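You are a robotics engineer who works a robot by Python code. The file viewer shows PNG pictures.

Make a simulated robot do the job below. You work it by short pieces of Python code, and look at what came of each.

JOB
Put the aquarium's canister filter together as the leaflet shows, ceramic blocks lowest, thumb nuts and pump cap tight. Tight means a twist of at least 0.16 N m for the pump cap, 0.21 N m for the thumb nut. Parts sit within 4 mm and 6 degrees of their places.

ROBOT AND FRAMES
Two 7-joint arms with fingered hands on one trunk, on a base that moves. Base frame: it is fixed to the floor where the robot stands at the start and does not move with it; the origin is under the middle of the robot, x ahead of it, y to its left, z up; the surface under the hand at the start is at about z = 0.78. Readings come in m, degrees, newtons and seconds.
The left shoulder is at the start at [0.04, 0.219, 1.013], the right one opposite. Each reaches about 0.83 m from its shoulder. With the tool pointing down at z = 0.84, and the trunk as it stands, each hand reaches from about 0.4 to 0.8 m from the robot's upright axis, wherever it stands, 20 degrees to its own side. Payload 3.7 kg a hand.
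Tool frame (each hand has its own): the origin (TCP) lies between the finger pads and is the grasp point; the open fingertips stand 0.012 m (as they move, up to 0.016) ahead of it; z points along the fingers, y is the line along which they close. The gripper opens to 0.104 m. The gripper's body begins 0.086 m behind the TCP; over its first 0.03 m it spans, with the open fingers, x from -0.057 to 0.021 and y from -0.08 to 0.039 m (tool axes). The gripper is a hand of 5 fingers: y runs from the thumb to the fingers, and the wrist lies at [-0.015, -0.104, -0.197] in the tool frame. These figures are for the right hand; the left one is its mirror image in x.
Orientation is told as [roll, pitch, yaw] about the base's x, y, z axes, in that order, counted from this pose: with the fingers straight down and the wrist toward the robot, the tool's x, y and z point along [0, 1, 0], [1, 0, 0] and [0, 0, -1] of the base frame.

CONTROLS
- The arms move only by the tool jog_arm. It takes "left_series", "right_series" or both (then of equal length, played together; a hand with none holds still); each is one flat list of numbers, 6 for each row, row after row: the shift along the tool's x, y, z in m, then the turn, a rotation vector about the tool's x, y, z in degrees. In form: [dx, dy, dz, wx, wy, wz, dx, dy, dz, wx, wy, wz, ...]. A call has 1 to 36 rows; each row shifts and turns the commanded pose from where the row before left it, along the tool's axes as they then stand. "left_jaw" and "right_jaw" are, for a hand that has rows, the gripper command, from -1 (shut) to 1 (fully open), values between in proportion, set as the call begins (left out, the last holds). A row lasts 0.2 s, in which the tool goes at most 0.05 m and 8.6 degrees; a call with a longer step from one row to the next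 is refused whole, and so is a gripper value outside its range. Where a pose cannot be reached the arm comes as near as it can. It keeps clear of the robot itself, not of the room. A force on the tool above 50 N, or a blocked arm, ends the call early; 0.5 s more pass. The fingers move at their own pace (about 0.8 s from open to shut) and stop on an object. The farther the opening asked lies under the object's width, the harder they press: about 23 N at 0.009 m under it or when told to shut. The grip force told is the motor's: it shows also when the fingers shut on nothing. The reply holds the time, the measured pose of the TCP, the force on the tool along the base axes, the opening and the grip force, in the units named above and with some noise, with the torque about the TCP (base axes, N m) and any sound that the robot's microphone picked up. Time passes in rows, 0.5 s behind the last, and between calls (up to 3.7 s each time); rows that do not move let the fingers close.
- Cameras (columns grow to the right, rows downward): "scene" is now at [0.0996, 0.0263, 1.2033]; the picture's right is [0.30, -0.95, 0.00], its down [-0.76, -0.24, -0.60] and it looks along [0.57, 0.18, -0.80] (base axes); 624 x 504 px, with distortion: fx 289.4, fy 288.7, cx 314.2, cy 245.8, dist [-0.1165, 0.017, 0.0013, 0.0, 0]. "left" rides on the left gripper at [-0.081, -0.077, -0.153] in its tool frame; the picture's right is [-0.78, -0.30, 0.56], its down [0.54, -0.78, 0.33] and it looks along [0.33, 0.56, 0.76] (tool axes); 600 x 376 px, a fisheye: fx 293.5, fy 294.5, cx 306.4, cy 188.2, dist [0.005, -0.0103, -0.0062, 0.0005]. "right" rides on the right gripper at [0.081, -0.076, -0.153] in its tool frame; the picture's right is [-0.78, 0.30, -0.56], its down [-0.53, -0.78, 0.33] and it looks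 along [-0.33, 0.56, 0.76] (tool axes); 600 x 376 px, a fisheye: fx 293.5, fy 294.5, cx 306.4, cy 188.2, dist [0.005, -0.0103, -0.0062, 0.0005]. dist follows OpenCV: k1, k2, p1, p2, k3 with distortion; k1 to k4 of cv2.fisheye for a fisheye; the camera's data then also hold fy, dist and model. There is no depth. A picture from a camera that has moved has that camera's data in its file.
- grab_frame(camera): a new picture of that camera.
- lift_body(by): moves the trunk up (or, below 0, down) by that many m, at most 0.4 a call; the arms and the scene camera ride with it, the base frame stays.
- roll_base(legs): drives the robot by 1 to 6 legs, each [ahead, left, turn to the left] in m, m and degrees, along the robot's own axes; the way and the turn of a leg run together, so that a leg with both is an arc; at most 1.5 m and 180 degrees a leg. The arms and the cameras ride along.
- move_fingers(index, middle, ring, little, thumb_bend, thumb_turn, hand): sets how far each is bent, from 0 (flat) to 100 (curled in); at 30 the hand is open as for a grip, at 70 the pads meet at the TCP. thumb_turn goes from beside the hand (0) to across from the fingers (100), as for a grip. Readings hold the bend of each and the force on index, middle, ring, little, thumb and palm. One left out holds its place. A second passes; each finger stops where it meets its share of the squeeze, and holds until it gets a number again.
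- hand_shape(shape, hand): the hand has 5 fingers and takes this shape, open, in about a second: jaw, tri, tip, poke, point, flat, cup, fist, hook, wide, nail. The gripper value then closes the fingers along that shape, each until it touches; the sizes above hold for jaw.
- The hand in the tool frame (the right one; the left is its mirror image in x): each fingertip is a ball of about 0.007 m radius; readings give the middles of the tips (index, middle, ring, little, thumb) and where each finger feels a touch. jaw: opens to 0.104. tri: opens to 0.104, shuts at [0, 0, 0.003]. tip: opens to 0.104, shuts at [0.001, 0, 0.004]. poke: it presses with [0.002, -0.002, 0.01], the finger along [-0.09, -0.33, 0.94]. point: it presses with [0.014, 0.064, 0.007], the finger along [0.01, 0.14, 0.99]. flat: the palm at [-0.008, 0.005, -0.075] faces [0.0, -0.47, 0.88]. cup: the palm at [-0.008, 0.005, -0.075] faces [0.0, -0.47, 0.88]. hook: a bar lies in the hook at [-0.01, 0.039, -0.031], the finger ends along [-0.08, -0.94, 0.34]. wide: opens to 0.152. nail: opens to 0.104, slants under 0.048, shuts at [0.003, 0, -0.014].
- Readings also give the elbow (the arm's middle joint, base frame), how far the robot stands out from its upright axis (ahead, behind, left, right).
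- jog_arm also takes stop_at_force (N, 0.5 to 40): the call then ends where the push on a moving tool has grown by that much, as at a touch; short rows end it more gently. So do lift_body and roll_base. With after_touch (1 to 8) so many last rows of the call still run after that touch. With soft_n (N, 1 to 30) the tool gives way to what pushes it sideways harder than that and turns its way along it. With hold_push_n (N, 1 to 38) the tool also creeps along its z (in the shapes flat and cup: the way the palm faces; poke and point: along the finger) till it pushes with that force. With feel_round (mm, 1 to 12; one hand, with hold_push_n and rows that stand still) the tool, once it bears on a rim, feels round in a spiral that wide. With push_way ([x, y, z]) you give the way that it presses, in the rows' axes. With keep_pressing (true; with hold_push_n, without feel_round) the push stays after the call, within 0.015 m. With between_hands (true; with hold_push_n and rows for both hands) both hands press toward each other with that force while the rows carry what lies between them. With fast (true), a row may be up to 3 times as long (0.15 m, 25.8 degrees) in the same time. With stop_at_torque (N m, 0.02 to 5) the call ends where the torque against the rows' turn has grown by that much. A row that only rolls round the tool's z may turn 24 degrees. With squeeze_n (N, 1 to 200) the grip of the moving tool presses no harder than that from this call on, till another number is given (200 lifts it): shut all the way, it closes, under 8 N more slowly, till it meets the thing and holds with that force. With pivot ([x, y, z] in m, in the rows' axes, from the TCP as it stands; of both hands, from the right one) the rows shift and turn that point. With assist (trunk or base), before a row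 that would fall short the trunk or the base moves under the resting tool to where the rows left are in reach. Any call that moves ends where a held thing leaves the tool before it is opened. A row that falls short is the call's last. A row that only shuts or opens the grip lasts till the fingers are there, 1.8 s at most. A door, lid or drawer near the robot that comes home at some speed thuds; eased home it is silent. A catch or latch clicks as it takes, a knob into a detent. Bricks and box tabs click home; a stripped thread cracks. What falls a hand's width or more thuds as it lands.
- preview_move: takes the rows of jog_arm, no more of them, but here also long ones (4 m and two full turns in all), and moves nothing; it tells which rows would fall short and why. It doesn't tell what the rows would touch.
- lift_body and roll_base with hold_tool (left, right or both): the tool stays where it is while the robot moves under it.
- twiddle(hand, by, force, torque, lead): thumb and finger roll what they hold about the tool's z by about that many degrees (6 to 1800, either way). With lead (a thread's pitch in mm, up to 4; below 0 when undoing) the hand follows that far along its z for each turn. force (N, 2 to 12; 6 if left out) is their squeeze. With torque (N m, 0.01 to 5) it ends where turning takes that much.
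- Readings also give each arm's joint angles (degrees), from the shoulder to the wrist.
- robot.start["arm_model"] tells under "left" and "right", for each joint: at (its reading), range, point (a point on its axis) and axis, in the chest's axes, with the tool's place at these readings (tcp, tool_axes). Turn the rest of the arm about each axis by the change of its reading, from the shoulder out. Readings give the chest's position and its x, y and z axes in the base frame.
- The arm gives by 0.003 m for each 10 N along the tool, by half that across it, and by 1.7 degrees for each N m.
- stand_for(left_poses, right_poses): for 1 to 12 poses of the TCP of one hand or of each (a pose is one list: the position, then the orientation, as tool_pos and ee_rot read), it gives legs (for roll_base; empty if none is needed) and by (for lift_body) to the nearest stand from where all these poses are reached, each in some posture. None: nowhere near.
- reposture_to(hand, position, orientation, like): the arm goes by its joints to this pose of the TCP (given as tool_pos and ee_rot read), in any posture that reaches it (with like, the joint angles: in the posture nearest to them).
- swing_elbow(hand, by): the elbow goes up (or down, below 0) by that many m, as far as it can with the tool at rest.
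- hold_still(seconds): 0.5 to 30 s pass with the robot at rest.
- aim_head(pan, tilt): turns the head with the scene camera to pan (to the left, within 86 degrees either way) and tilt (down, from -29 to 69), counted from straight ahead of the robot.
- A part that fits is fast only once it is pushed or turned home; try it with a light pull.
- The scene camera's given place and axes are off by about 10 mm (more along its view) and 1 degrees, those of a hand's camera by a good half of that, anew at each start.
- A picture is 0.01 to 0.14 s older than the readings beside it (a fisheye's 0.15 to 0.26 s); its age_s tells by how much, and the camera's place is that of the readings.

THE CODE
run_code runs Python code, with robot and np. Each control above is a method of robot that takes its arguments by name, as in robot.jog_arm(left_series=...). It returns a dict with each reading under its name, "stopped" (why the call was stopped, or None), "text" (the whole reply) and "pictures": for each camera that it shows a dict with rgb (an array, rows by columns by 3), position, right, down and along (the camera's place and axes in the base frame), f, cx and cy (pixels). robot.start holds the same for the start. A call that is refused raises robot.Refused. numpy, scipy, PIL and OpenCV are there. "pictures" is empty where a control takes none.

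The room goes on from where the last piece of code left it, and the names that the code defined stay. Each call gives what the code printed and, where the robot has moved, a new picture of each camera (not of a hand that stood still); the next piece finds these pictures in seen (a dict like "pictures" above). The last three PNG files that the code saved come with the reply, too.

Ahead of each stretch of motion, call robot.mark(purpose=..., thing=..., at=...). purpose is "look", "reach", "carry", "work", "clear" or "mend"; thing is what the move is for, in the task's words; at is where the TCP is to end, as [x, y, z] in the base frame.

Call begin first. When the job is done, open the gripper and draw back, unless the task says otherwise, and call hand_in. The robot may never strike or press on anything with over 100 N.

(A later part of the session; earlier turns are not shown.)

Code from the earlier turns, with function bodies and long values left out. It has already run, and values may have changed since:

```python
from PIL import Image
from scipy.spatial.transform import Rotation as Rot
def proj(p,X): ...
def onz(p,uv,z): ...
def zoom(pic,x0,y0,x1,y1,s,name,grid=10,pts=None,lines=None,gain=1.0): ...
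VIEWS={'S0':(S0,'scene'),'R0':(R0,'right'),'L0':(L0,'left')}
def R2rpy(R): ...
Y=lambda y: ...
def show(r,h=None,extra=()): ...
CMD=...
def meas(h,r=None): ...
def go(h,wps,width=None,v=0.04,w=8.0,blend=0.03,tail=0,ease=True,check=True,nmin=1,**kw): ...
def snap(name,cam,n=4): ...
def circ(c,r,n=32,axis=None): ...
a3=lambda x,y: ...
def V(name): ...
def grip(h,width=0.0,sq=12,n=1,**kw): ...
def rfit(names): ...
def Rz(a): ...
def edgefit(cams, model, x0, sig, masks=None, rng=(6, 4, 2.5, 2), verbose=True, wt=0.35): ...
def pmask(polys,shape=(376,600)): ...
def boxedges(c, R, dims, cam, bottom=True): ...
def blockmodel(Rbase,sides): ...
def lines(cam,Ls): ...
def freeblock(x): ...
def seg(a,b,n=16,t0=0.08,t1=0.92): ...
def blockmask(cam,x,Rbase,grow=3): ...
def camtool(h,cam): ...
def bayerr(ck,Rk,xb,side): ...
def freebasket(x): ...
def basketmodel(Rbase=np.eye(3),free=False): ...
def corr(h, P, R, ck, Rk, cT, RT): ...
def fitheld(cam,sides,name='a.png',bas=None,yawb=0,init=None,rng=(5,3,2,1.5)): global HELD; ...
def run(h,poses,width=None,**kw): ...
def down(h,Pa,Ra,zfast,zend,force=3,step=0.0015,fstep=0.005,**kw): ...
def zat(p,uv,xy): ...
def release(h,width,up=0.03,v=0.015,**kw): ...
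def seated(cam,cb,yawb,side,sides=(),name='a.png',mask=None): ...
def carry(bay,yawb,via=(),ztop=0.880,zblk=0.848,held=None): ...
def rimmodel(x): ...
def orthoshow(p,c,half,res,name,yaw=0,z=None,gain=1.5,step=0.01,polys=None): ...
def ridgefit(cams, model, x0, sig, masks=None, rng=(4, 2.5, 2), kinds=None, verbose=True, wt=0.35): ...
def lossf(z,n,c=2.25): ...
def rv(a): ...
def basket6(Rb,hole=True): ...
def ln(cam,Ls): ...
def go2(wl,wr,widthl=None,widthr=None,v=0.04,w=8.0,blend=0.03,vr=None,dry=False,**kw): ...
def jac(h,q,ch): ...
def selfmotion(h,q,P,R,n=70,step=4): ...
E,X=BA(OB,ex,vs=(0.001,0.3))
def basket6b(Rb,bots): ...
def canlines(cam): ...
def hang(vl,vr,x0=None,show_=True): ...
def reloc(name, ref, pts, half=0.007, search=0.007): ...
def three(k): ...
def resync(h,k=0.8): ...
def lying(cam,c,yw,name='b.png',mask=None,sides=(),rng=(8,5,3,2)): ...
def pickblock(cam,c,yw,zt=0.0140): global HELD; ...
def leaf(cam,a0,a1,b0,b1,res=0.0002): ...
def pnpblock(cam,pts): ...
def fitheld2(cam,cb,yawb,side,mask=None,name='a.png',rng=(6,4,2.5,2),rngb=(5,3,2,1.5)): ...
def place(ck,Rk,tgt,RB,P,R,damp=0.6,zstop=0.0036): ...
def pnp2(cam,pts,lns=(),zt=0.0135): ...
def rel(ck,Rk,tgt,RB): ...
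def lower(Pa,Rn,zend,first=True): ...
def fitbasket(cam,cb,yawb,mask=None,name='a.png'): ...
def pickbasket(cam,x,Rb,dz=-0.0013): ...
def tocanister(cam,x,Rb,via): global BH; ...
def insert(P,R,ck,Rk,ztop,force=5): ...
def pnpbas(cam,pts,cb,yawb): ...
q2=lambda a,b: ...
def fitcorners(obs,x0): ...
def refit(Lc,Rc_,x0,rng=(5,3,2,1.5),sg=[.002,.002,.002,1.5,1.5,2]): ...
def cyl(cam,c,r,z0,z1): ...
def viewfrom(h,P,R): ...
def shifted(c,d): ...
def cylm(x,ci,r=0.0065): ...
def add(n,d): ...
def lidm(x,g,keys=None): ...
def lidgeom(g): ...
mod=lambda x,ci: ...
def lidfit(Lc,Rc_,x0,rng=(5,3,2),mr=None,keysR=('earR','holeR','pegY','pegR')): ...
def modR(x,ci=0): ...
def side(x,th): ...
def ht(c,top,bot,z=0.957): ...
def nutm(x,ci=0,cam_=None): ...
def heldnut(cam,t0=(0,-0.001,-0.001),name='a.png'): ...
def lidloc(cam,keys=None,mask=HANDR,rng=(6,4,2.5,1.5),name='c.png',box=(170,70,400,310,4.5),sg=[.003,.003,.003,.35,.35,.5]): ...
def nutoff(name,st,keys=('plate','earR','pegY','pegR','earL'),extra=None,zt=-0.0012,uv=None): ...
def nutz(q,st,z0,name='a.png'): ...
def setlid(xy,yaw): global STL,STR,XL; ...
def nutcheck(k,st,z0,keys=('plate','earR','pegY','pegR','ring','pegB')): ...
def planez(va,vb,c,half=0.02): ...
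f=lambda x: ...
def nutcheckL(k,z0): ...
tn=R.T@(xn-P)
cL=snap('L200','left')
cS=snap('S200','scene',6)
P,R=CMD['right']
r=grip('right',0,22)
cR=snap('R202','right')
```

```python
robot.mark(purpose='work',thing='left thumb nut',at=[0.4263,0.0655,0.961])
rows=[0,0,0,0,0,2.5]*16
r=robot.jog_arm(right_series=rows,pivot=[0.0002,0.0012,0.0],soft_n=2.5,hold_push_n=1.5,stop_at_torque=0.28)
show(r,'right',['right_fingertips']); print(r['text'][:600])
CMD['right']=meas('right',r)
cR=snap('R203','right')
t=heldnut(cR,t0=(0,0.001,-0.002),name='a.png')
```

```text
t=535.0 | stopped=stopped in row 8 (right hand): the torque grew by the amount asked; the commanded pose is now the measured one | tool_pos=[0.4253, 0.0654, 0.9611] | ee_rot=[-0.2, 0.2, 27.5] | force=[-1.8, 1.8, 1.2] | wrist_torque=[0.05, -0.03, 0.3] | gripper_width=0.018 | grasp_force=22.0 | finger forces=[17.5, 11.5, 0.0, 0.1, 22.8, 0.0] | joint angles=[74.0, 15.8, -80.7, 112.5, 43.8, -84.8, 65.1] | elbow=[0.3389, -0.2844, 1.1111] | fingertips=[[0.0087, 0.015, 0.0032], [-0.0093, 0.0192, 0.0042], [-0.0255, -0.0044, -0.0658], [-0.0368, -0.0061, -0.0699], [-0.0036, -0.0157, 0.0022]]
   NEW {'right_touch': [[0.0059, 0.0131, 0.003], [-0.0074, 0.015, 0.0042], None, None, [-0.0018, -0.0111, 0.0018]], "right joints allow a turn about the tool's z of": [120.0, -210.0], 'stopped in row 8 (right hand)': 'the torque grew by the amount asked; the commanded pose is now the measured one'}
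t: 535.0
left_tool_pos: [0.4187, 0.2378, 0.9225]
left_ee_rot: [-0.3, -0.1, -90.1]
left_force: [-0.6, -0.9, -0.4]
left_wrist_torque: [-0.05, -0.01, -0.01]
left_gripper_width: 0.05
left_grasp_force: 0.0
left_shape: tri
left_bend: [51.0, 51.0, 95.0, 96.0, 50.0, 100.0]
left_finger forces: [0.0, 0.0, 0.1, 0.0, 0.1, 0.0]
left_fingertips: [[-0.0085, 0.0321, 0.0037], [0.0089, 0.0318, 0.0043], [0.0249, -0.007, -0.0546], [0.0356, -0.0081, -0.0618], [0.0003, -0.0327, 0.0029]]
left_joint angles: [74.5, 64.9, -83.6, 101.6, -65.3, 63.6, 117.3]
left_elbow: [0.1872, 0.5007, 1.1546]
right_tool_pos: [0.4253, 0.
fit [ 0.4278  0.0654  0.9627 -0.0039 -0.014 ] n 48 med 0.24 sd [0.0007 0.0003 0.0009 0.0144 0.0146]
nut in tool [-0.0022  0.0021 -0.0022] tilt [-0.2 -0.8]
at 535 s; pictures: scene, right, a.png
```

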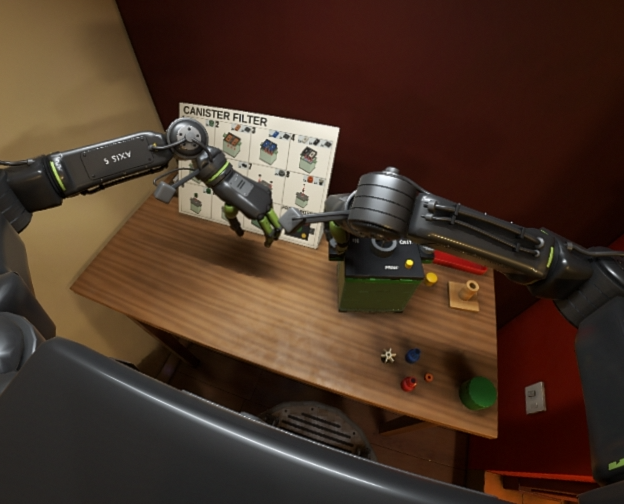

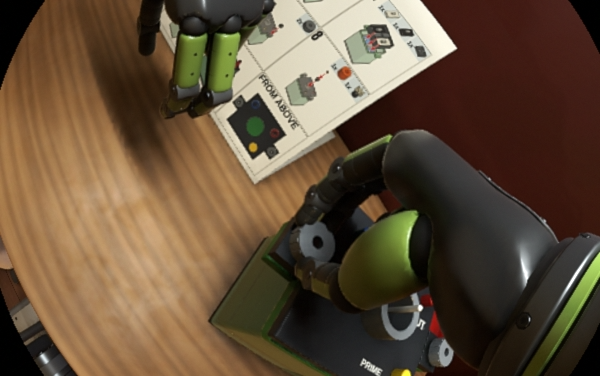

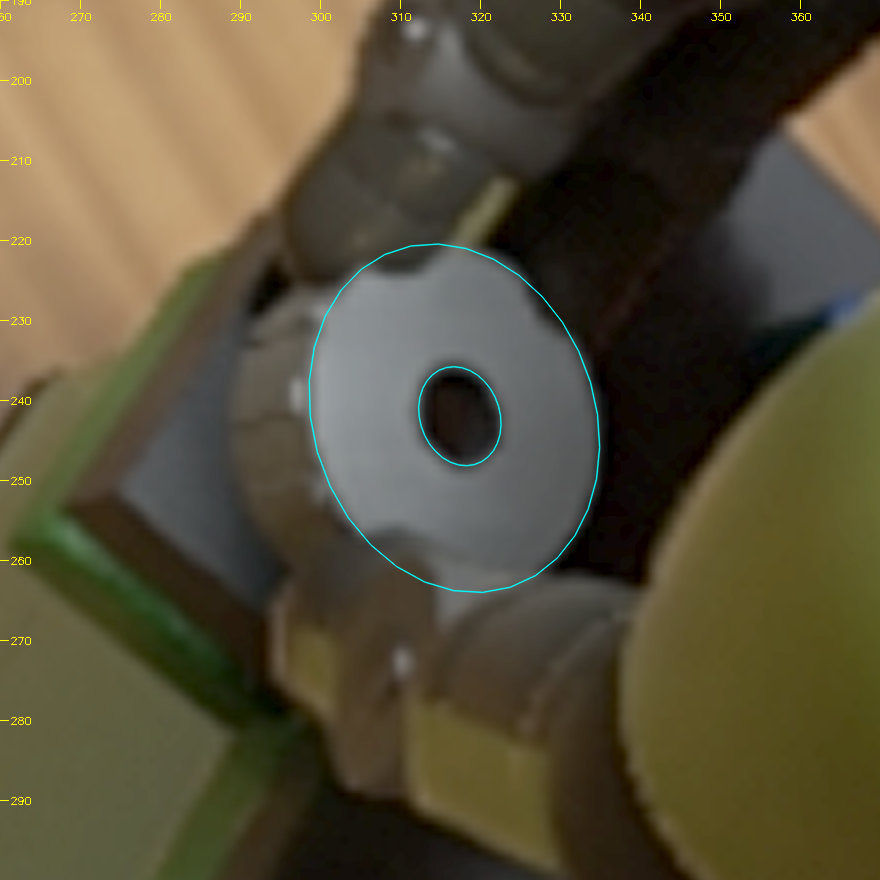

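```python
print([k for k in VIEWS.keys()])
print({k:np.round(v,4) for k,v in X.items() if k in X and isinstance(k,str)})
ims=[]
for n in ['R77','R78','R79']:
    c=V(n); print(n,c['position'].round(3),c['along'].round(2))
    ims.append(c['rgb'])
Image.fromarray(np.vstack(ims)).resize((900,1692),Image.LANCZOS).save('a.png')
```

```text
['S0', 'R0', 'L0', 'S1', 'R1', 'L1', 'L2', 'S2', 'L3', 'L4', 'L5', 'L6', 'L7', 'L8', 'L9', 'L9b', 'L10', 'L11', 'L12', 'L13', 'S13', 'L14', 'R2', 'L15', 'R3', 'S15', 'L16', 'R16', 'S16', 'L17', 'R17', 'S17', 'L18', 'R18', 'S18', 'L19', 'R19', 'S19', 'L20', 'R20', 'S20', 'L21', 'L22', 'L23', 'L24', 'L25', 'L26', 'L27', 'L28', 'L29', 'L30', 'L31', 'R31', 'S31', 'R32', 'L32', 'L33', 'L34', 'L35', 'L36', 'L37', 'S37', 'R37', 'L38', 'L39', 'L40', 'L41', 'L42', 'L43', 'L44', 'L45', 'L46', 'L47', 'L48', 'R48', 'S48', 'L49', 'R49', 'S49', 'L50', 'R50', 'S50', 'L51', 'R51', 'S51', 'L52', 'R52', 'S52', 'R53', 'L54', 'R54', 'S54', 'R55', 'S55', 'R56', 'S56', 'R57', 'L58', 'R58', 'S58', 'L59', 'L60', 'L61', 'R61', 'S61', 'L62', 'R62', 'L63', 'R63', 'S63', 'R64', 'L64', 'R65', 'L65', 'S65', 'R66', 'R67', 'R68', 'L68', 'R69', 'R70', 'L70', 'R71', 'L71', 'S71', 'R72', 'L72', 'R73', 'R74', 'L74', 'R75', 'L75', 'R76', 'L76', 'R77', 'R78', 'R79', 'R80', 'L80', 'R81', 'L81', 'R82', 'L82', 'S82', 'R83', 'R84', 'R85', 'R86', 'L86', 'S86', 'S87', 'R87', 'L87', 'R88', 'R200', 'L200', 'S200', 'R201', 'R202', 'R203']
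{'Ah': array([0.4451, 0.2529, 0.8192]), 'Afl': array([0.5024, 0.3167, 0.8191]), 'Afr': array([0.4991, 0.1845, 0.8199]), 'Anr': array([0.386 , 0.1873, 0.8193]), 'Anl': array([0.3913, 0.3208, 0.8196]), 'Bh': array([0.2954, 0.2522, 0.8196]), 'Bfl': array([0.3517, 0.3174, 0.8201]), 'Bfr': array([0.3517, 0.1847, 0.8205]), 'Bnr': array([0.2385, 0.1853, 0.8199]), 'Bnl': array([0.2385, 0.3181, 0.8192]), 'Ch': array([0.3038, 0.4224, 0.8194]), 'Cfr': array([0.3619, 0.3561, 0.8204]), 'Cnr': array([0.2485, 0.3529, 0.8199]), 'Cnl': array([0.2447, 0.487 , 0.8199]), 'earL': array([0.3182, 0.1486, 0.7974]), 'earR': array([ 0.3294, -0.0267,  0.7974]), 'pegB': array([0.3584, 0.113 , 0.8094]), 'pegR': array([0.3649, 0.0134, 0.8085]), 'pegY': array([0.2867, 0.0133, 0.8096]), 'shaft': array([0.3237, 0.0606, 0.8364]), 'ring': array([0.324 , 0.0607, 0.8182]), 'Hfl': array([0.3811, 0.137 , 0.7964]), 'Hfr': array([ 0.3908, -0.0075,  0.7963]), 'Hnr': array([ 0.2667, -0.0152,  0.7965]), 'Hnl': array([0.2567, 0.1282, 0.7972]), 'Kfl': array([0.5379, 0.0528, 0.9311]), 'Kfr': array([ 0.5393, -0.0877,  0.9306]), 'Knr': array([ 0.419 , -0.0882,  0.9307]), 'Knl': array([0.4182, 0.0522, 0.9308]), 'stLt': array([0.478 , 0.0702, 0.9572]), 'stLb': array([0.4773, 0.0695, 0.9311]), 'stRt': array([ 0.4793, -0.1049,  0.9567]), 'stRb': array([ 0.4786, -0.1054,  0.931 ]), 'Kbnl': array([0.4163, 0.0532, 0.7849]), 'leaf': array([0.5237, 0.1312, 0.7843]), 'imp': array([ 0.3005, -0.0873,  0.8109]), 'nut1': array([ 0.4439, -0.1662,  0.7972]), 'yel': array([ 0.5154, -0.1594,  0.8025]), 'hB1': array([0.4344, 0.3877, 0.8149]), 'O2fl': array([0.3571, 0.6347, 0.8013]), 'O2fr': array([0.3486, 0.5865, 0.801 ]), 'O2nl': array([0.2545, 0.6539, 0.8011]), 'kfl': array([0.3632, 0.5622, 0.8008]), 'knl': array([0.2603, 0.57  , 0.8011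]), 'B2nl': array([0.3989, 0.6435, 0.8004]), 'B2fl': array([0.503 , 0.6401, 0.8011]), 'B2fr': array([0.5013, 0.5916, 0.8012]), 'B2nr': array([0.3975, 0.5932, 0.8006]), 'O1nl': array([0.3969, 0.5654, 0.8004]), 'O1fl': array([0.5007, 0.5711, 0.8014]), 'O1nr': array([0.4   , 0.5158, 0.7995]), 'Wnl': array([0.3837, 0.4853, 0.8011]), 'Cfl': array([0.3578, 0.4896, 0.8203]), 'hO2': array([0.3022, 0.6199, 0.815 ]), 'hK': array([0.3106, 0.542 , 0.815 ]), 'hB2': array([0.4499, 0.6171, 0.8145]), 'hO1': array([0.4501, 0.5436, 0.8143]), 'tnl': array([0.214 , 0.6875, 0.7827]), 'nut2': array([ 0.4172, -0.2452,  0.7969]), 'blue': array([ 0.3177, -0.1388,  0.8251]), 'red': array([ 0.2603, -0.1382,  0.8254]), 'bush': array([ 0.2855, -0.1778,  0.791 ]), 'tube': array([ 0.4969, -0.2427,  0.9183]), 'cap': array([ 0.2769, -0.2733,  0.8209]), 'tnr': array([ 0.2095, -0.3256,  0.7783]), 'stand': array([ 0.466 , -0.2807,  0.7898]), 'floorfl': array([0.536 , 0.0504, 0.7975])}
R77 [ 0.307 -0.241  0.971] [ 0.62  0.17 -0.76]
R78 [ 0.31  -0.244  0.947] [ 0.62  0.17 -0.77]
R79 [ 0.308 -0.242  0.946] [ 0.62  0.17 -0.76]
at 535 s; pictures: a.png
```

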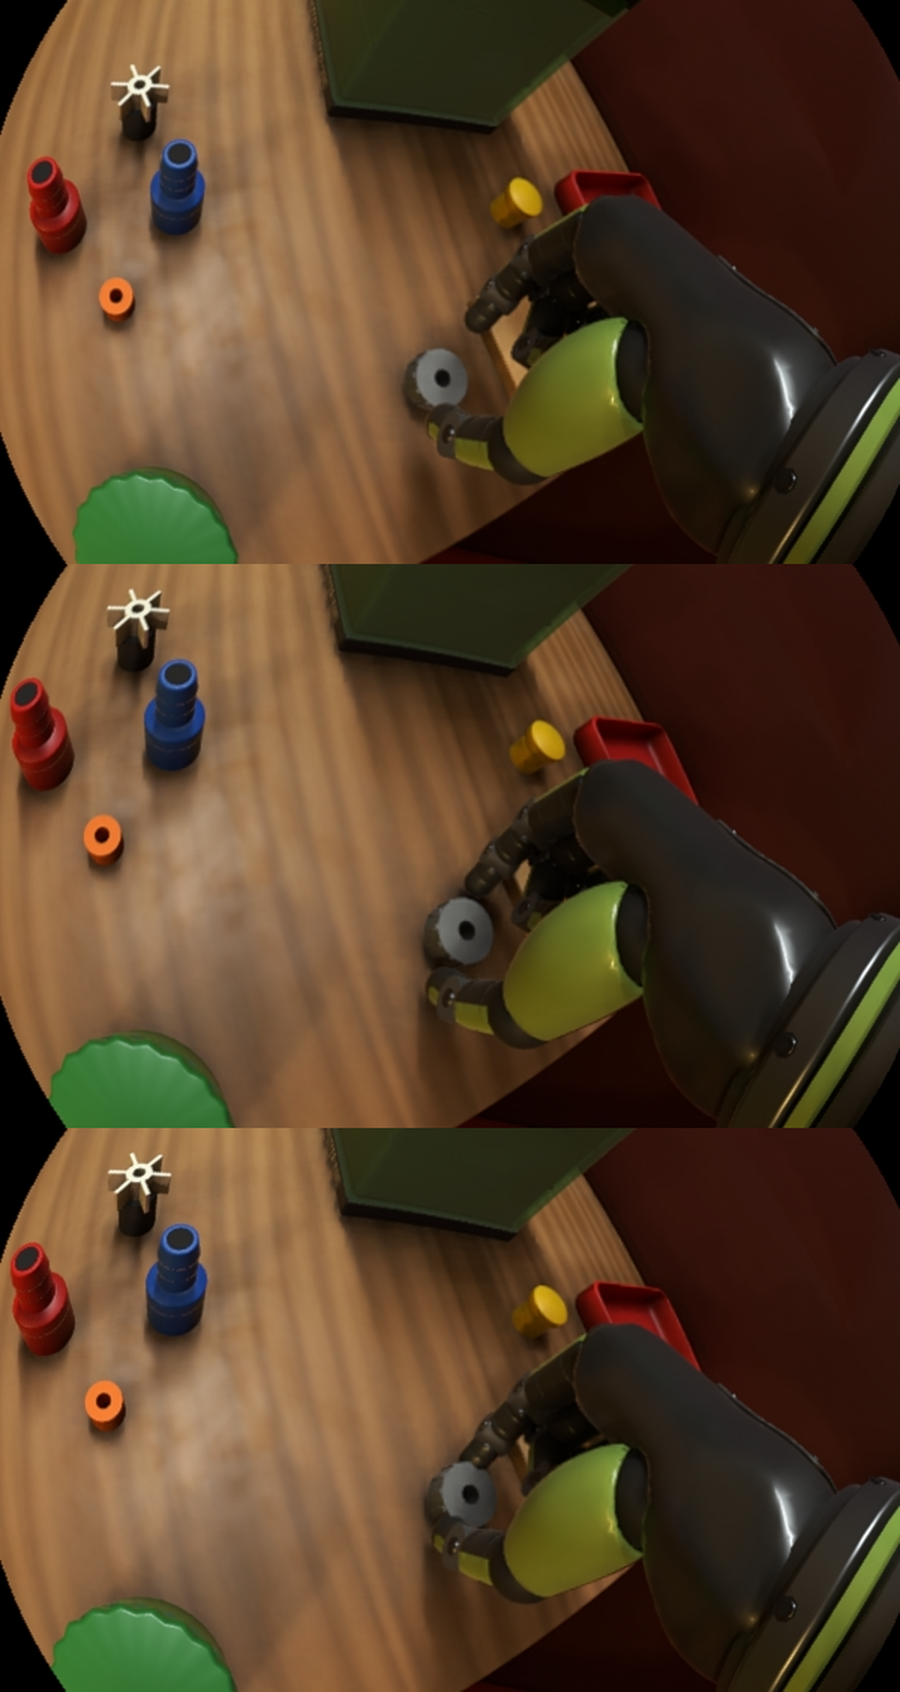

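```python
c=V('R79')
def ov(c,p,items,half=32,s=10,name='a.png',gain=1.5):
    u=proj(c,np.array([p]))[0]
    L=[proj(c,circ([p[0],p[1],z],r)) for r,z in items]
    return zoom(c,u[0]-half,u[1]-half*0.7,u[0]+half,u[1]+half*1.6,s,name,10,gain=gain,lines=L)
a=ov(c,X['imp'],[],name=None); b=ov(c,X['imp'],[(0.0135,0.811),(0.0135,0.799),(0.0085,0.799),(0.0085,0.78),(0.003,0.811)],name=None)
Image.fromarray(np.hstack([a,b])).save('a.png')
a=ov(c,X['blue'],[],half=45,s=7,name=None); b=ov(c,X['blue'],[(0.007,0.825),(0.0115,0.80),(0.0115,0.78)],half=45,s=7,name=None)
Image.fromarray(np.hstack([a,b])).save('b.png')
a=ov(c,X['bush'],[],half=22,s=12,name=None); b=ov(c,X['bush'],[(0.007,0.791),(0.007,0.78),(0.003,0.791)],half=22,s=12,name=None)
a2=ov(c,X['yel'],[],half=22,s=12,name=None); b2=ov(c,X['yel'],[(0.013,0.8025),(0.0105,0.78)],half=22,s=12,name=None)
Image.fromarray(np.vstack([np.hstack([a,b]),np.hstack([a2,b2])])).save('c.png')
```

```text
at 535 s; pictures: a.png, b.png, c.png
```

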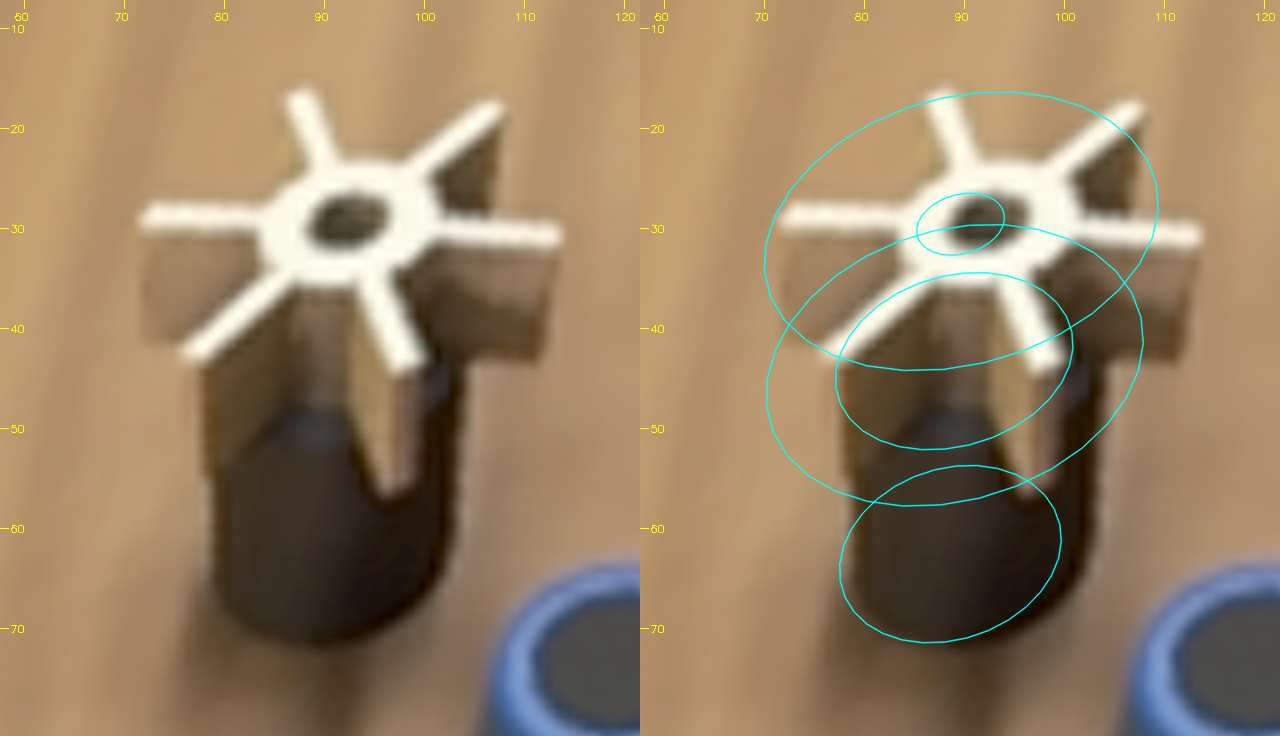

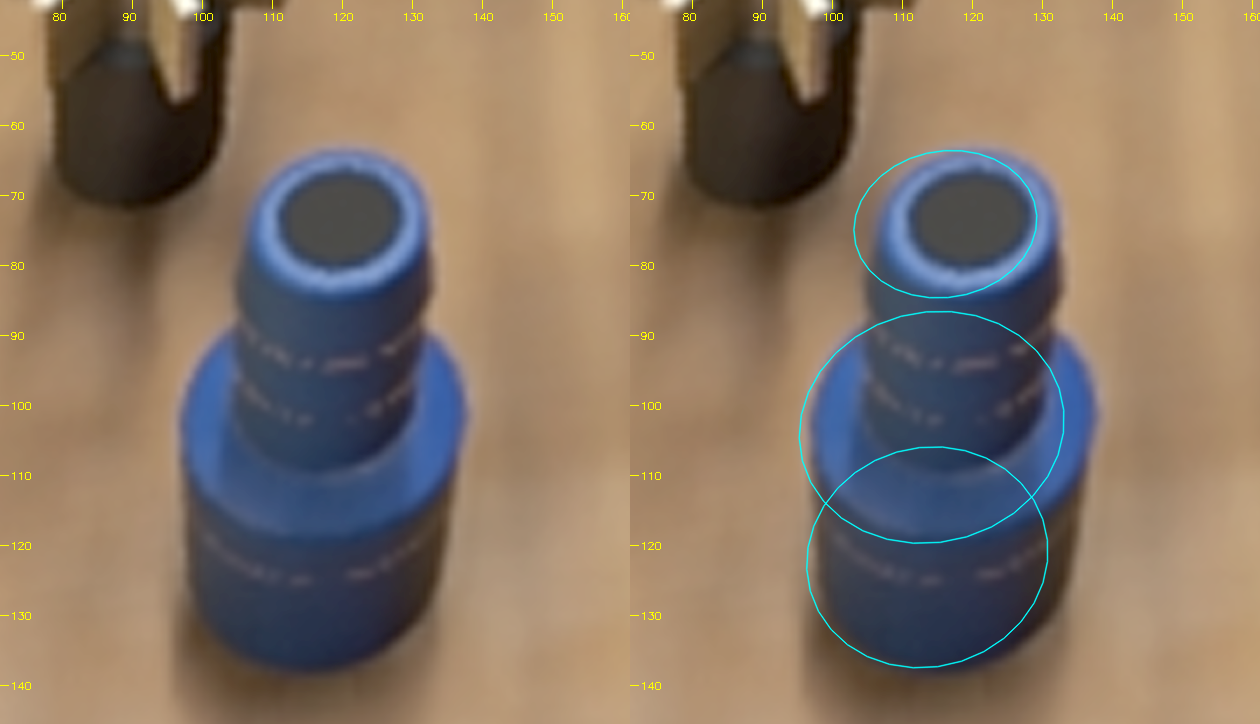

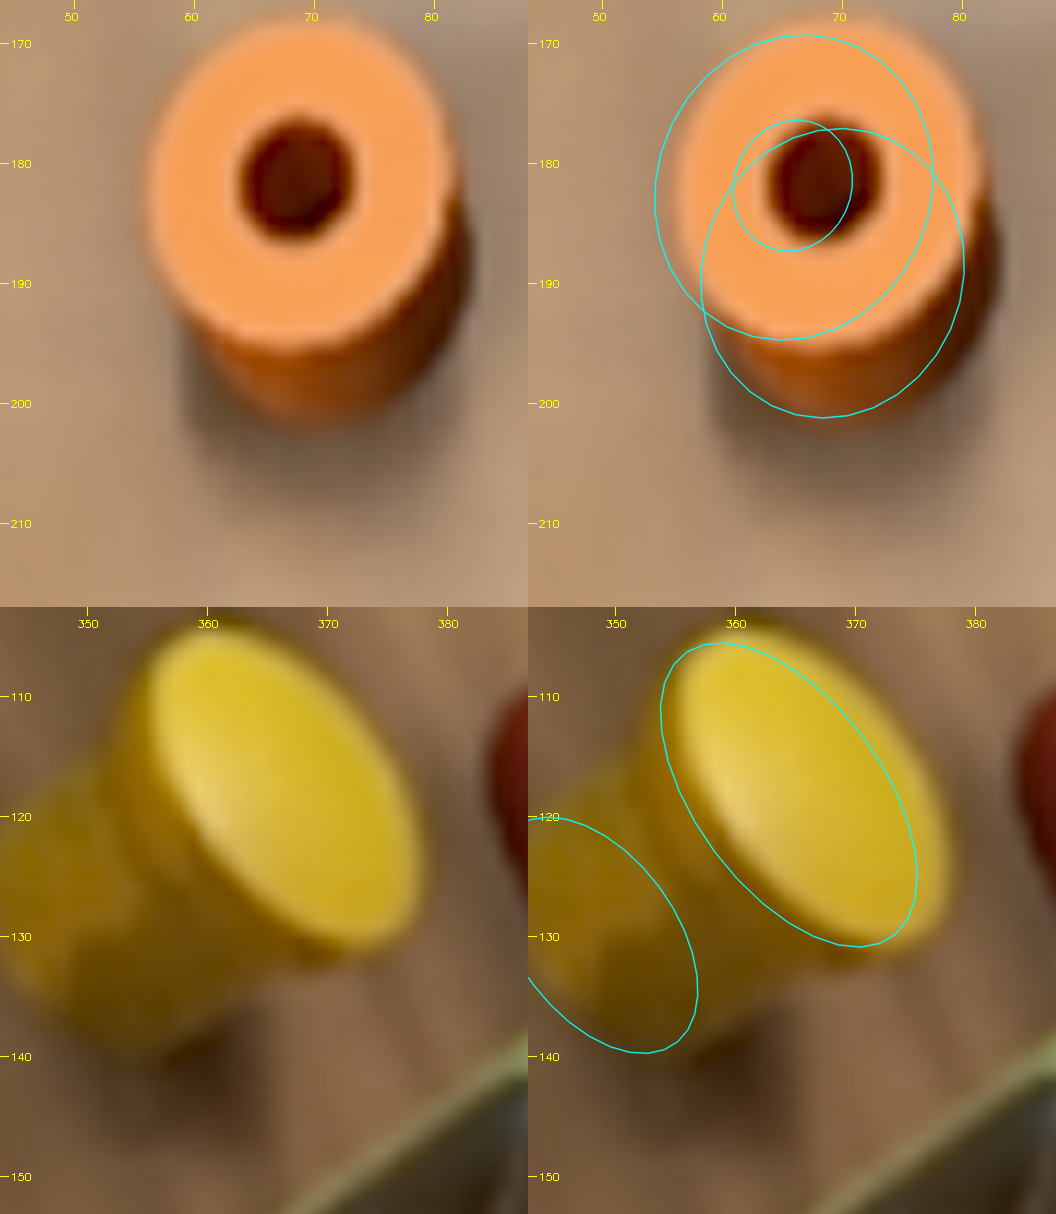

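```python
def silh(cam,c,r,z0,z1,n=8,axis=(0,0,1)):
    # two silhouette lines of an upright cylinder as seen from cam
    a=np.array(axis,float); a/=np.linalg.norm(a); c=np.array(c,float)
    d=cam['position']-c; d=d-a*(d@a); D=np.linalg.norm(d); d/=D; s=np.cross(a,d); ca=r/D; sa=np.sqrt(1-ca*ca)
    return [np.array([c+r*(ca*d+k*sa*s)+a*z for z in np.linspace(z0,z1,n)]) for k in(1,-1)]
def arc(cam,c,r,half=80,n=16,axis=(0,0,1),far=False):
    a=np.array(axis,float); a/=np.linalg.norm(a); c=np.array(c,float)
    d=cam['position']-c; d=d-a*(d@a); d/=np.linalg.norm(d); d=-d if far else d; s=np.cross(a,d); t=np.radians(np.linspace(-half,half,n))
    return c+r*(np.outer(np.cos(t),d)+np.outer(np.sin(t),s))
def impm(cam,top,ang,Rm=np.eye(3),g=None,parts=('bl','hole','mag','bot')):
    g=g or GI; top=np.array(top); a=Rm[:,2]; L=[]
    if 'bl' in parts:
        for k in range(6):
            d=Rm@np.array([np.cos(np.radians(ang+60*k)),np.sin(np.radians(ang+60*k)),0]); L.append((np.array([top+d*r for r in np.linspace(0.0078,g['rb']-0.001,6)]),1))
    if 'hole' in parts: L.append((circ(top,g['rh'],14,axis=a),0))
    if 'mag' in parts: L+=[(l,0) for l in silh(cam,top-a*g['H'],g['rm'],0.001,g['zm'],6,a)]
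    if 'bot' in parts: L.append((arc(cam,top-a*g['H'],g['rm'],axis=a),0))
    return L
GI=dict(rb=0.014,rh=0.003,rm=0.009,H=0.031,zm=0.010)
cams=[V('R77'),V('R79')]
for u in [(72,28.7),(87.5,16.3),(107.5,17.5),(113.5,30.7),(98.3,44),(76.3,43)]:
    p=onz(cams[1],u,0.811)-onz(cams[1],(92.3,29.3),0.811); print(np.linalg.norm(p).round(4),np.degrees(np.arctan2(p[1],p[0])).round(1))
print(onz(cams[1],(92.3,29.3),0.811))
```

```text
0.0146 169.8
0.0148 108.9
0.0148 48.9
0.0148 -10.7
0.0151 -70.6
0.015 -130.4
[ 0.3024 -0.0874  0.811 ]
at 535 s; pictures: none, as the robot has not moved
```

```python
X['imp']=np.array([0.3020,-0.0874,0.811])
robot.mark(purpose='clear',thing='left thumb nut',at=[0.4253,0.0654,0.985])
P,R=CMD['right']
r=run('right',[(P,R)],width=0.04)
print(r['right_fingertips'])
if r['right_gripper_width']>0.034:
    robot.mark(purpose='reach',thing='impeller',at=[0.302,-0.0874,0.86])
    r=go('right',[(P+[0,0,0.045],R),(np.array([0.315,-0.06,1.0]),Y(70)),(np.array([0.302,-0.0874,0.92]),Y(79)),(np.array([0.302,-0.0874,0.862]),Y(79))],v=0.03,blend=0.03)
```

```text
t=536.3 | stopped=None | tool_pos=[0.4256, 0.0653, 0.961] | ee_rot=[-0.1, 0.2, 27.1] | force=[0.8, -0.6, 0.5] | wrist_torque=[0.0, -0.02, -0.02] | gripper_width=0.0404 | grasp_force=0.0 | finger forces=[0.0, 0.0, 0.0, 0.1, 0.0, 0.0] | joint angles=[74.0, 15.6, -80.7, 112.4, 43.6, -85.2, 65.6] | elbow=[0.341, -0.2855, 1.1138]
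   NEW {'left_mean force': [-0.02, -0.03, 0.07], 'right_mean force': [-0.28, 0.25, 0.37], "right joints allow a turn about the tool's z of": [120.0, -210.0]}
   meas-end mm [ 0.3 -0.1 -0.1] deg [ 0.09  0.05 -0.4 ] rows 1
[[0.0089, 0.0274, 0.0045], [-0.0084, 0.0271, 0.0037], [-0.0256, -0.0072, -0.0558], [-0.0372, -0.008, -0.0625], [-0.0005, -0.0275, 0.0033]]
t=539.8 | stopped=None | tool_pos=[0.303, -0.0856, 0.8605] | ee_rot=[0.0, 0.2, 78.3] | force=[-0.8, -0.6, -0.4] | wrist_torque=[0.0, 0.01, 0.0] | gripper_width=0.0404 | grasp_force=0.0 | finger forces=[0.0, 0.1, 0.2, 0.0, 0.0, 0.1] | joint angles=[53.7, 55.4, -80.7, 131.4, 63.6, -50.8, -4.5] | elbow=[0.1986, -0.4695, 1.0809]
   NEW {"right joints allow a turn about the tool's z of": [80.0, -210.0]}
   meas-cmd mm [ 1.   1.8 -1.5] deg [-0.2   0.04 -0.7 ] rows 14
at 540 s; pictures: scene, right
```

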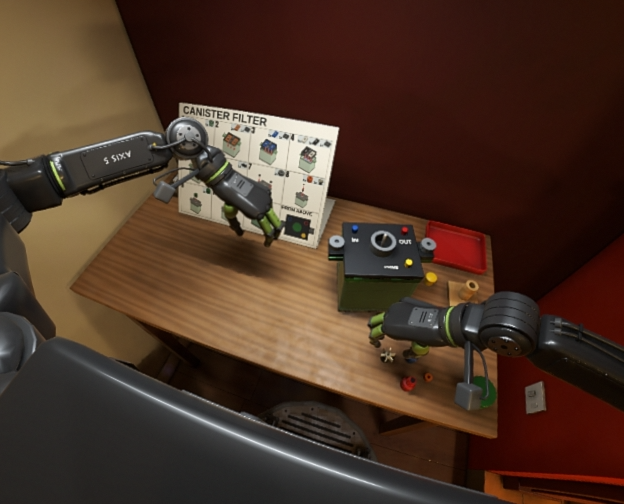

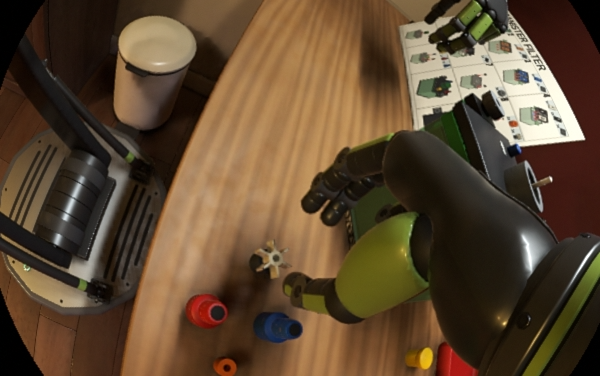

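```python
r=robot.hand_shape(shape='tip',hand='right'); show(r,'right',['right_fingertips'])
cR=snap('R204','right',6); cL=snap('L204','left'); cS=snap('S204','scene',6)
GI['rb']=0.0145
x=ridgefit(cR,lambda x,ci:impm(cR,x[:3],x[3],parts=('bl','hole','bot')),np.r_[X['imp'],49],[.003,.003,.001,5],None,rng=(4,2.5,1.5))
zoom(cR,180,220,330,376,6,'a.png',10,gain=1.5,lines=ln(cR,impm(cR,x[:3],x[3])))
print(camtool('right',cR)[0])
```

```text
t=540.7 | stopped=None | tool_pos=[0.3032, -0.0854, 0.8608] | ee_rot=[-0.1, 0.1, 78.3] | force=[0.1, -0.7, -0.6] | wrist_torque=[0.02, 0.04, 0.0] | gripper_width=0.0896 | grasp_force=0.0 | finger forces=[0.0, 0.0, 0.0, 0.0, 0.0, 0.1] | joint angles=[53.7, 55.4, -80.6, 131.4, 63.6, -50.8, -4.4] | elbow=[0.1986, -0.4695, 1.0809] | fingertips=[[0.0022, 0.0576, 0.0018], [-0.01, -0.0044, -0.0428], [-0.0252, -0.007, -0.0544], [-0.0361, -0.0079, -0.0614], [-0.0006, -0.0579, 0.0018]]
fit [ 0.3021 -0.0888  0.8115 49.7267] n 64 med 0.14 sd [0.0004 0.0002 0.0008 0.3158]
[ 0.3025 -0.086   0.8608]
at 542 s; pictures: scene, right, a.png
```

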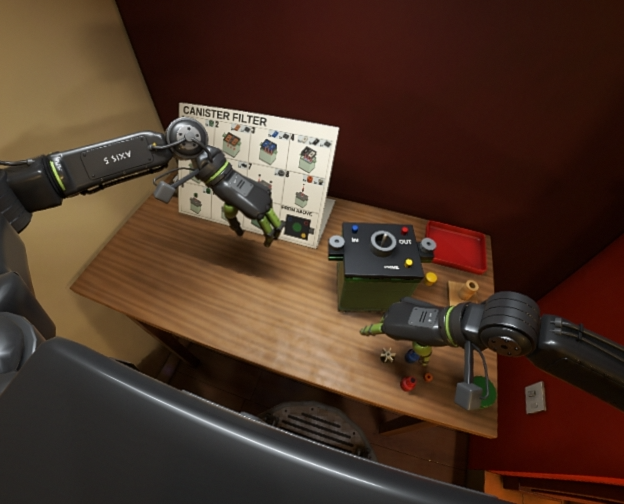

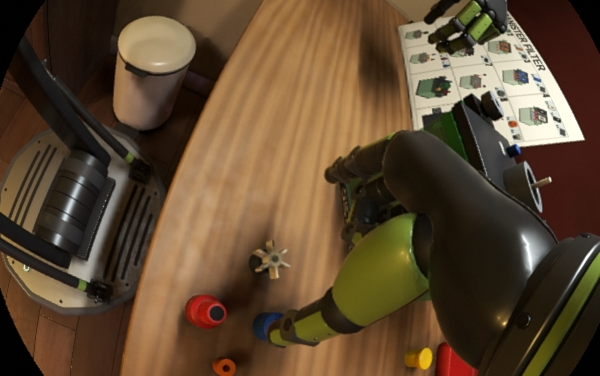

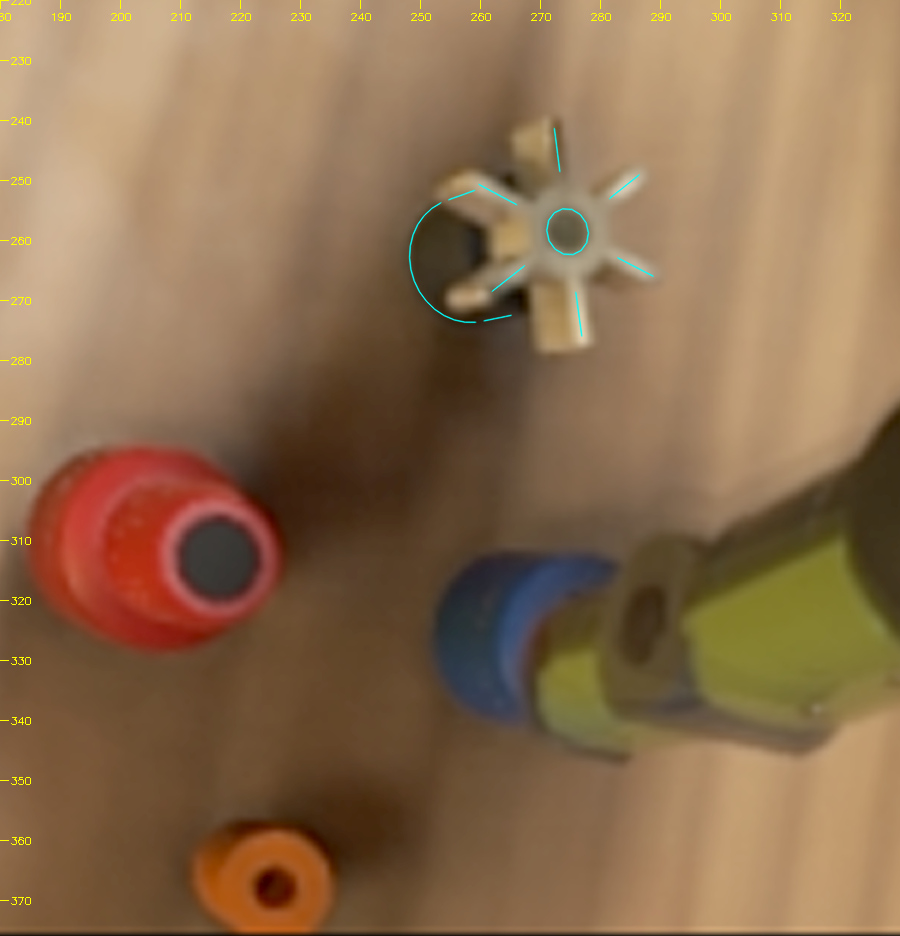

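```python
robot.mark(purpose='reach',thing='impeller',at=[0.3029,-0.0889,0.8095])
r=go('right',[(np.array([0.3022,-0.0902,0.835]),Y(80)),(np.array([0.3022,-0.0902,0.8107]),Y(80))],width=0.036,v=0.009,tail=1,stop_at_force=3)
print(r['right_fingertips'])
cR=snap('R205','right',6)
P,R=camtool('right',cR)
x=ridgefit(cR,lambda x,ci:impm(cR,x[:3],x[3],parts=('bl','hole','bot')),np.r_[0.3021,-0.0888,0.8115,49.7],[.002,.002,.001,3],None,rng=(4,2.5,1.5))
print('in tool',R.T@(x[:3]-P),P,R2rpy(R))
zoom(cR,250,180,380,310,7,'a.png',10,gain=1.5,lines=ln(cR,impm(cR,x[:3],x[3])))
```

```text
t=545.0 | stopped=None | tool_pos=[0.2984, -0.0876, 0.8104] | ee_rot=[0.0, 0.3, 79.3] | force=[0.7, 0.4, -0.3] | wrist_torque=[-0.01, 0.0, -0.04] | gripper_width=0.0352 | grasp_force=0.1 | finger forces=[0.1, 0.0, 0.0, 0.0, 0.0, 0.0] | joint angles=[49.7, 54.2, -85.0, 125.7, 59.7, -44.8, -8.5] | elbow=[0.1953, -0.4635, 1.0642]
   NEW {"right joints allow a turn about the tool's z of": [130.0, -240.0]}
   meas-cmd mm [-3.8  2.6 -0.3] deg [-0.3   0.05 -0.7 ] rows 9
[[0.0004, 0.025, 0.0038], [-0.0086, -0.0036, -0.0467], [-0.0252, -0.007, -0.0544], [-0.0361, -0.0079, -0.0614], [-0.0001, -0.0263, 0.0033]]
fit [ 0.3008 -0.0883  0.8102 49.4209] n 57 med 0.36 sd [0.0004 0.0002 0.0006 0.5068]
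in tool [-0.0014  0.0003  0.0002] [ 0.2993 -0.0884  0.8105] [-0.0537  0.1453 79.2296]
at 545 s; pictures: scene, right, a.png
```

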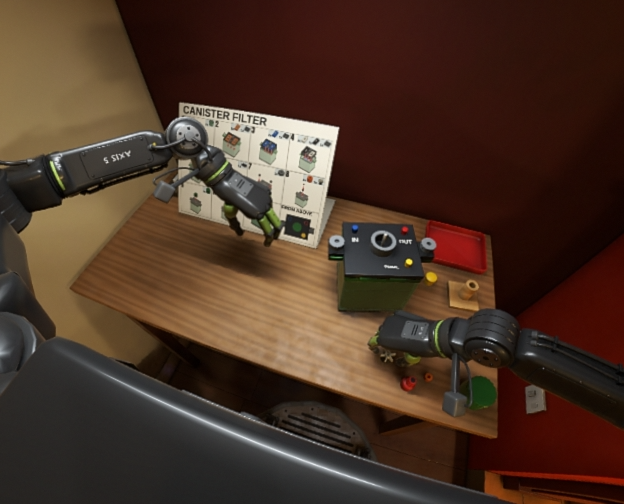

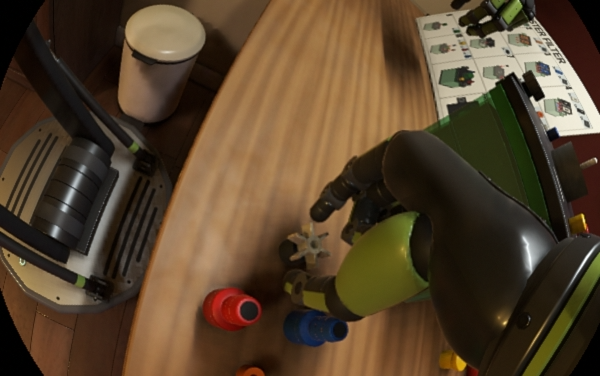

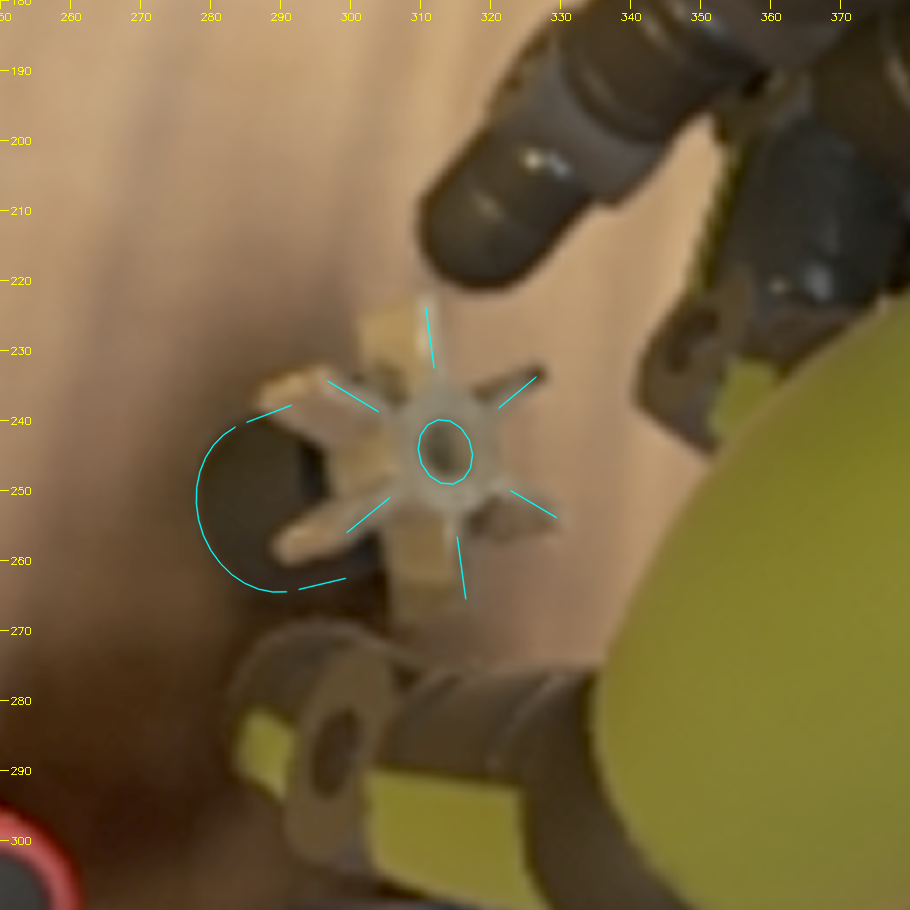

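```python
P,R=CMD['right']
r=run('right',[(P+[0.0012,0,-0.0012],R)]*2)
cR=snap('R206','right',6)
P,R=camtool('right',cR)
x=ridgefit(cR,lambda x,ci:impm(cR,x[:3],x[3],parts=('bl','hole','bot','mag')),np.r_[0.3015,-0.0885,0.811,49.7],[.002,.002,.0007,3],None,rng=(4,2.5,1.5))
print('in tool',R.T@(x[:3]-P),P,R2rpy(R))
tips=np.array(r['right_fingertips'])
zoom(cR,250,180,380,310,7,'a.png',10,gain=1.5,lines=ln(cR,impm(cR,x[:3],x[3]))+[proj(cR,np.array([P+R@tips[0],P+R@tips[4]])),proj(cR,circ(x[:3]-[0,0,0.005],0.0145))])
```

```text
t=545.5 | stopped=None | tool_pos=[0.302, -0.0884, 0.8095] | ee_rot=[0.1, 0.2, 79.3] | force=[0.6, -0.1, -0.2] | wrist_torque=[0.0, -0.02, 0.0] | gripper_width=0.0352 | grasp_force=0.0 | finger forces=[0.1, 0.0, 0.1, 0.0, 0.1, 0.0] | joint angles=[49.8, 54.1, -85.1, 125.3, 60.1, -44.6, -9.0] | elbow=[0.1972, -0.4656, 1.0631]
   NEW {"right joints allow a turn about the tool's z of": [130.0, -230.0]}
   meas-end mm [-1.4  1.8  0. ] deg [-0.18  0.13 -0.7 ] rows 2
fit [ 0.3028 -0.088   0.8116 51.3409] n 72 med 0.46 sd [0.0003 0.0002 0.0005 0.4882]
in tool [-0.0013  0.0008 -0.001 ] [ 0.3014 -0.0885  0.8106] [ 0.0652  0.151  79.3464]
at 546 s; pictures: scene, a.png
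```

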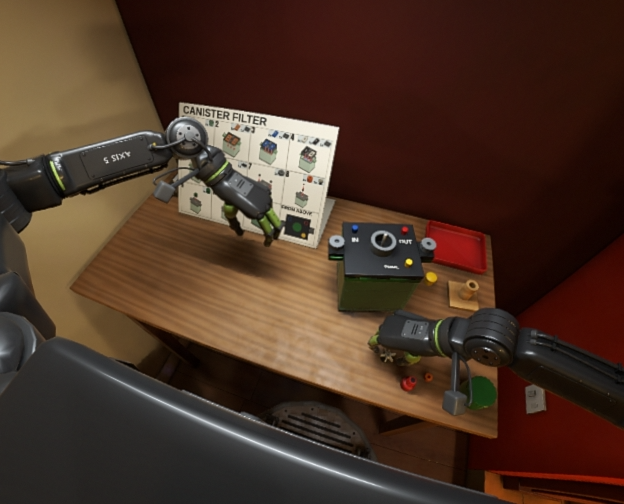

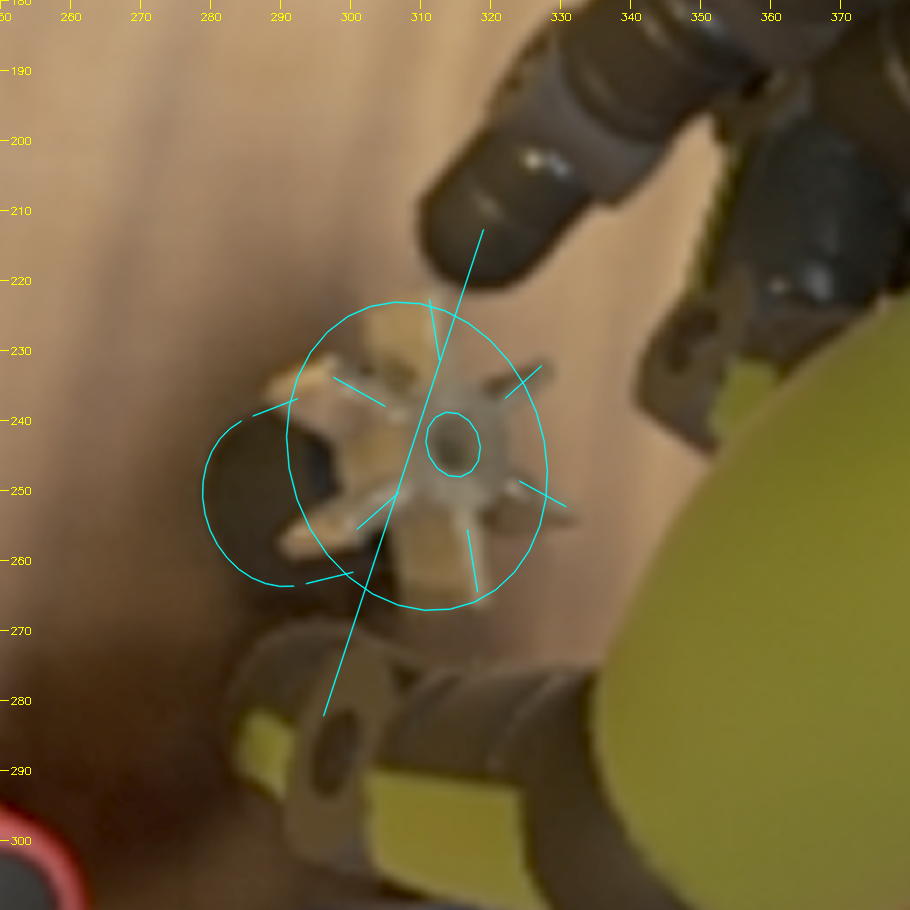

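```python
P,R=CMD['right']
r=run('right',[(P+[0.0011,0.0002,0],R)])
r=grip('right',0,6)
cR=snap('R207','right',6)
def heldimp(cam,t0,ang0,name='a.png',sg=[.002,.002,.001,5,.05,.05],parts=('bl','hole','bot','mag'),mask=None):
    P,R=camtool('right',cam)
    m=lambda x,ci:impm(cam,x[:3],x[3],Rot.from_rotvec([x[4],x[5],0]).as_matrix(),parts=parts)
    x=ridgefit(cam,m,np.r_[P+R@np.array(t0),ang0,0,0],sg,mask,rng=(4,2.5,1.5))
    a=Rot.from_rotvec([x[4],x[5],0]).as_matrix()[:,2]
    print('top in tool',R.T@(x[:3]-P),'bottom in tool',R.T@(x[:3]-a*GI['H']-P),'tilt',np.degrees(x[4:]).round(1))
    zoom(cam,250,190,370,310,8,name,10,gain=1.5,lines=ln(cam,m(x,0))); return x
x=heldimp(cR,(0,0,-0.0015),50)
```

```text
t=546.0 | stopped=None | tool_pos=[0.3016, -0.0881, 0.8089] | ee_rot=[0.1, 0.3, 79.3] | force=[0.7, 0.1, 0.3] | wrist_torque=[0.0, -0.02, 0.02] | gripper_width=0.0352 | grasp_force=0.0 | finger forces=[0.0, 0.0, 0.1, 0.0, 0.0, 0.0] | joint angles=[49.8, 53.9, -85.1, 125.0, 60.1, -44.6, -9.1] | elbow=[0.1959, -0.4618, 1.0616]
   NEW {"right joints allow a turn about the tool's z of": [130.0, -230.0]}
   meas-end mm [-2.9  1.9 -0.6] deg [-0.28  0.15 -0.7 ] rows 1
t=547.5 | stopped=None | tool_pos=[0.3017, -0.0881, 0.809] | ee_rot=[0.0, 0.3, 79.3] | force=[0.9, 0.7, -0.6] | wrist_torque=[0.0, -0.05, 0.0] | gripper_width=0.0166 | grasp_force=6.2 | finger forces=[3.4, 0.0, 0.0, 0.1, 4.9, 0.0] | joint angles=[49.8, 53.9, -85.1, 125.0, 60.1, -44.6, -9.1] | elbow=[0.1959, -0.4618, 1.0616] | fingertips=[[0.0009, 0.013, 0.004], [-0.009, -0.003, -0.0486], [-0.025, -0.008, -0.0568], [-0.0356, -0.009, -0.0629], [-0.0003, -0.0144, 0.0019]]
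   NEW {'left_mean force': [-0.08, 0.19, 0.2], 'right_mean force': [-0.13, -0.16, 0.29], 'right_touch': [[-0.0002, 0.0109, 0.0035], None, None, None, [-0.0003, -0.0108, 0.0029]], "right joints allow a turn about the tool's z of": [130.0, -230.0]}
fit [ 0.3022 -0.0874  0.8123 53.8931 -0.0276  0.0009] n 71 med 0.34 sd [0.0006 0.0004 0.0009 0.6027 0.0062 0.008 ]
top in tool [ 0.001   0.0009 -0.0025] bottom in tool [0.0009 0.0001 0.0285] tilt [-1.6  0.1]
at 548 s; pictures: scene, right, a.png
```

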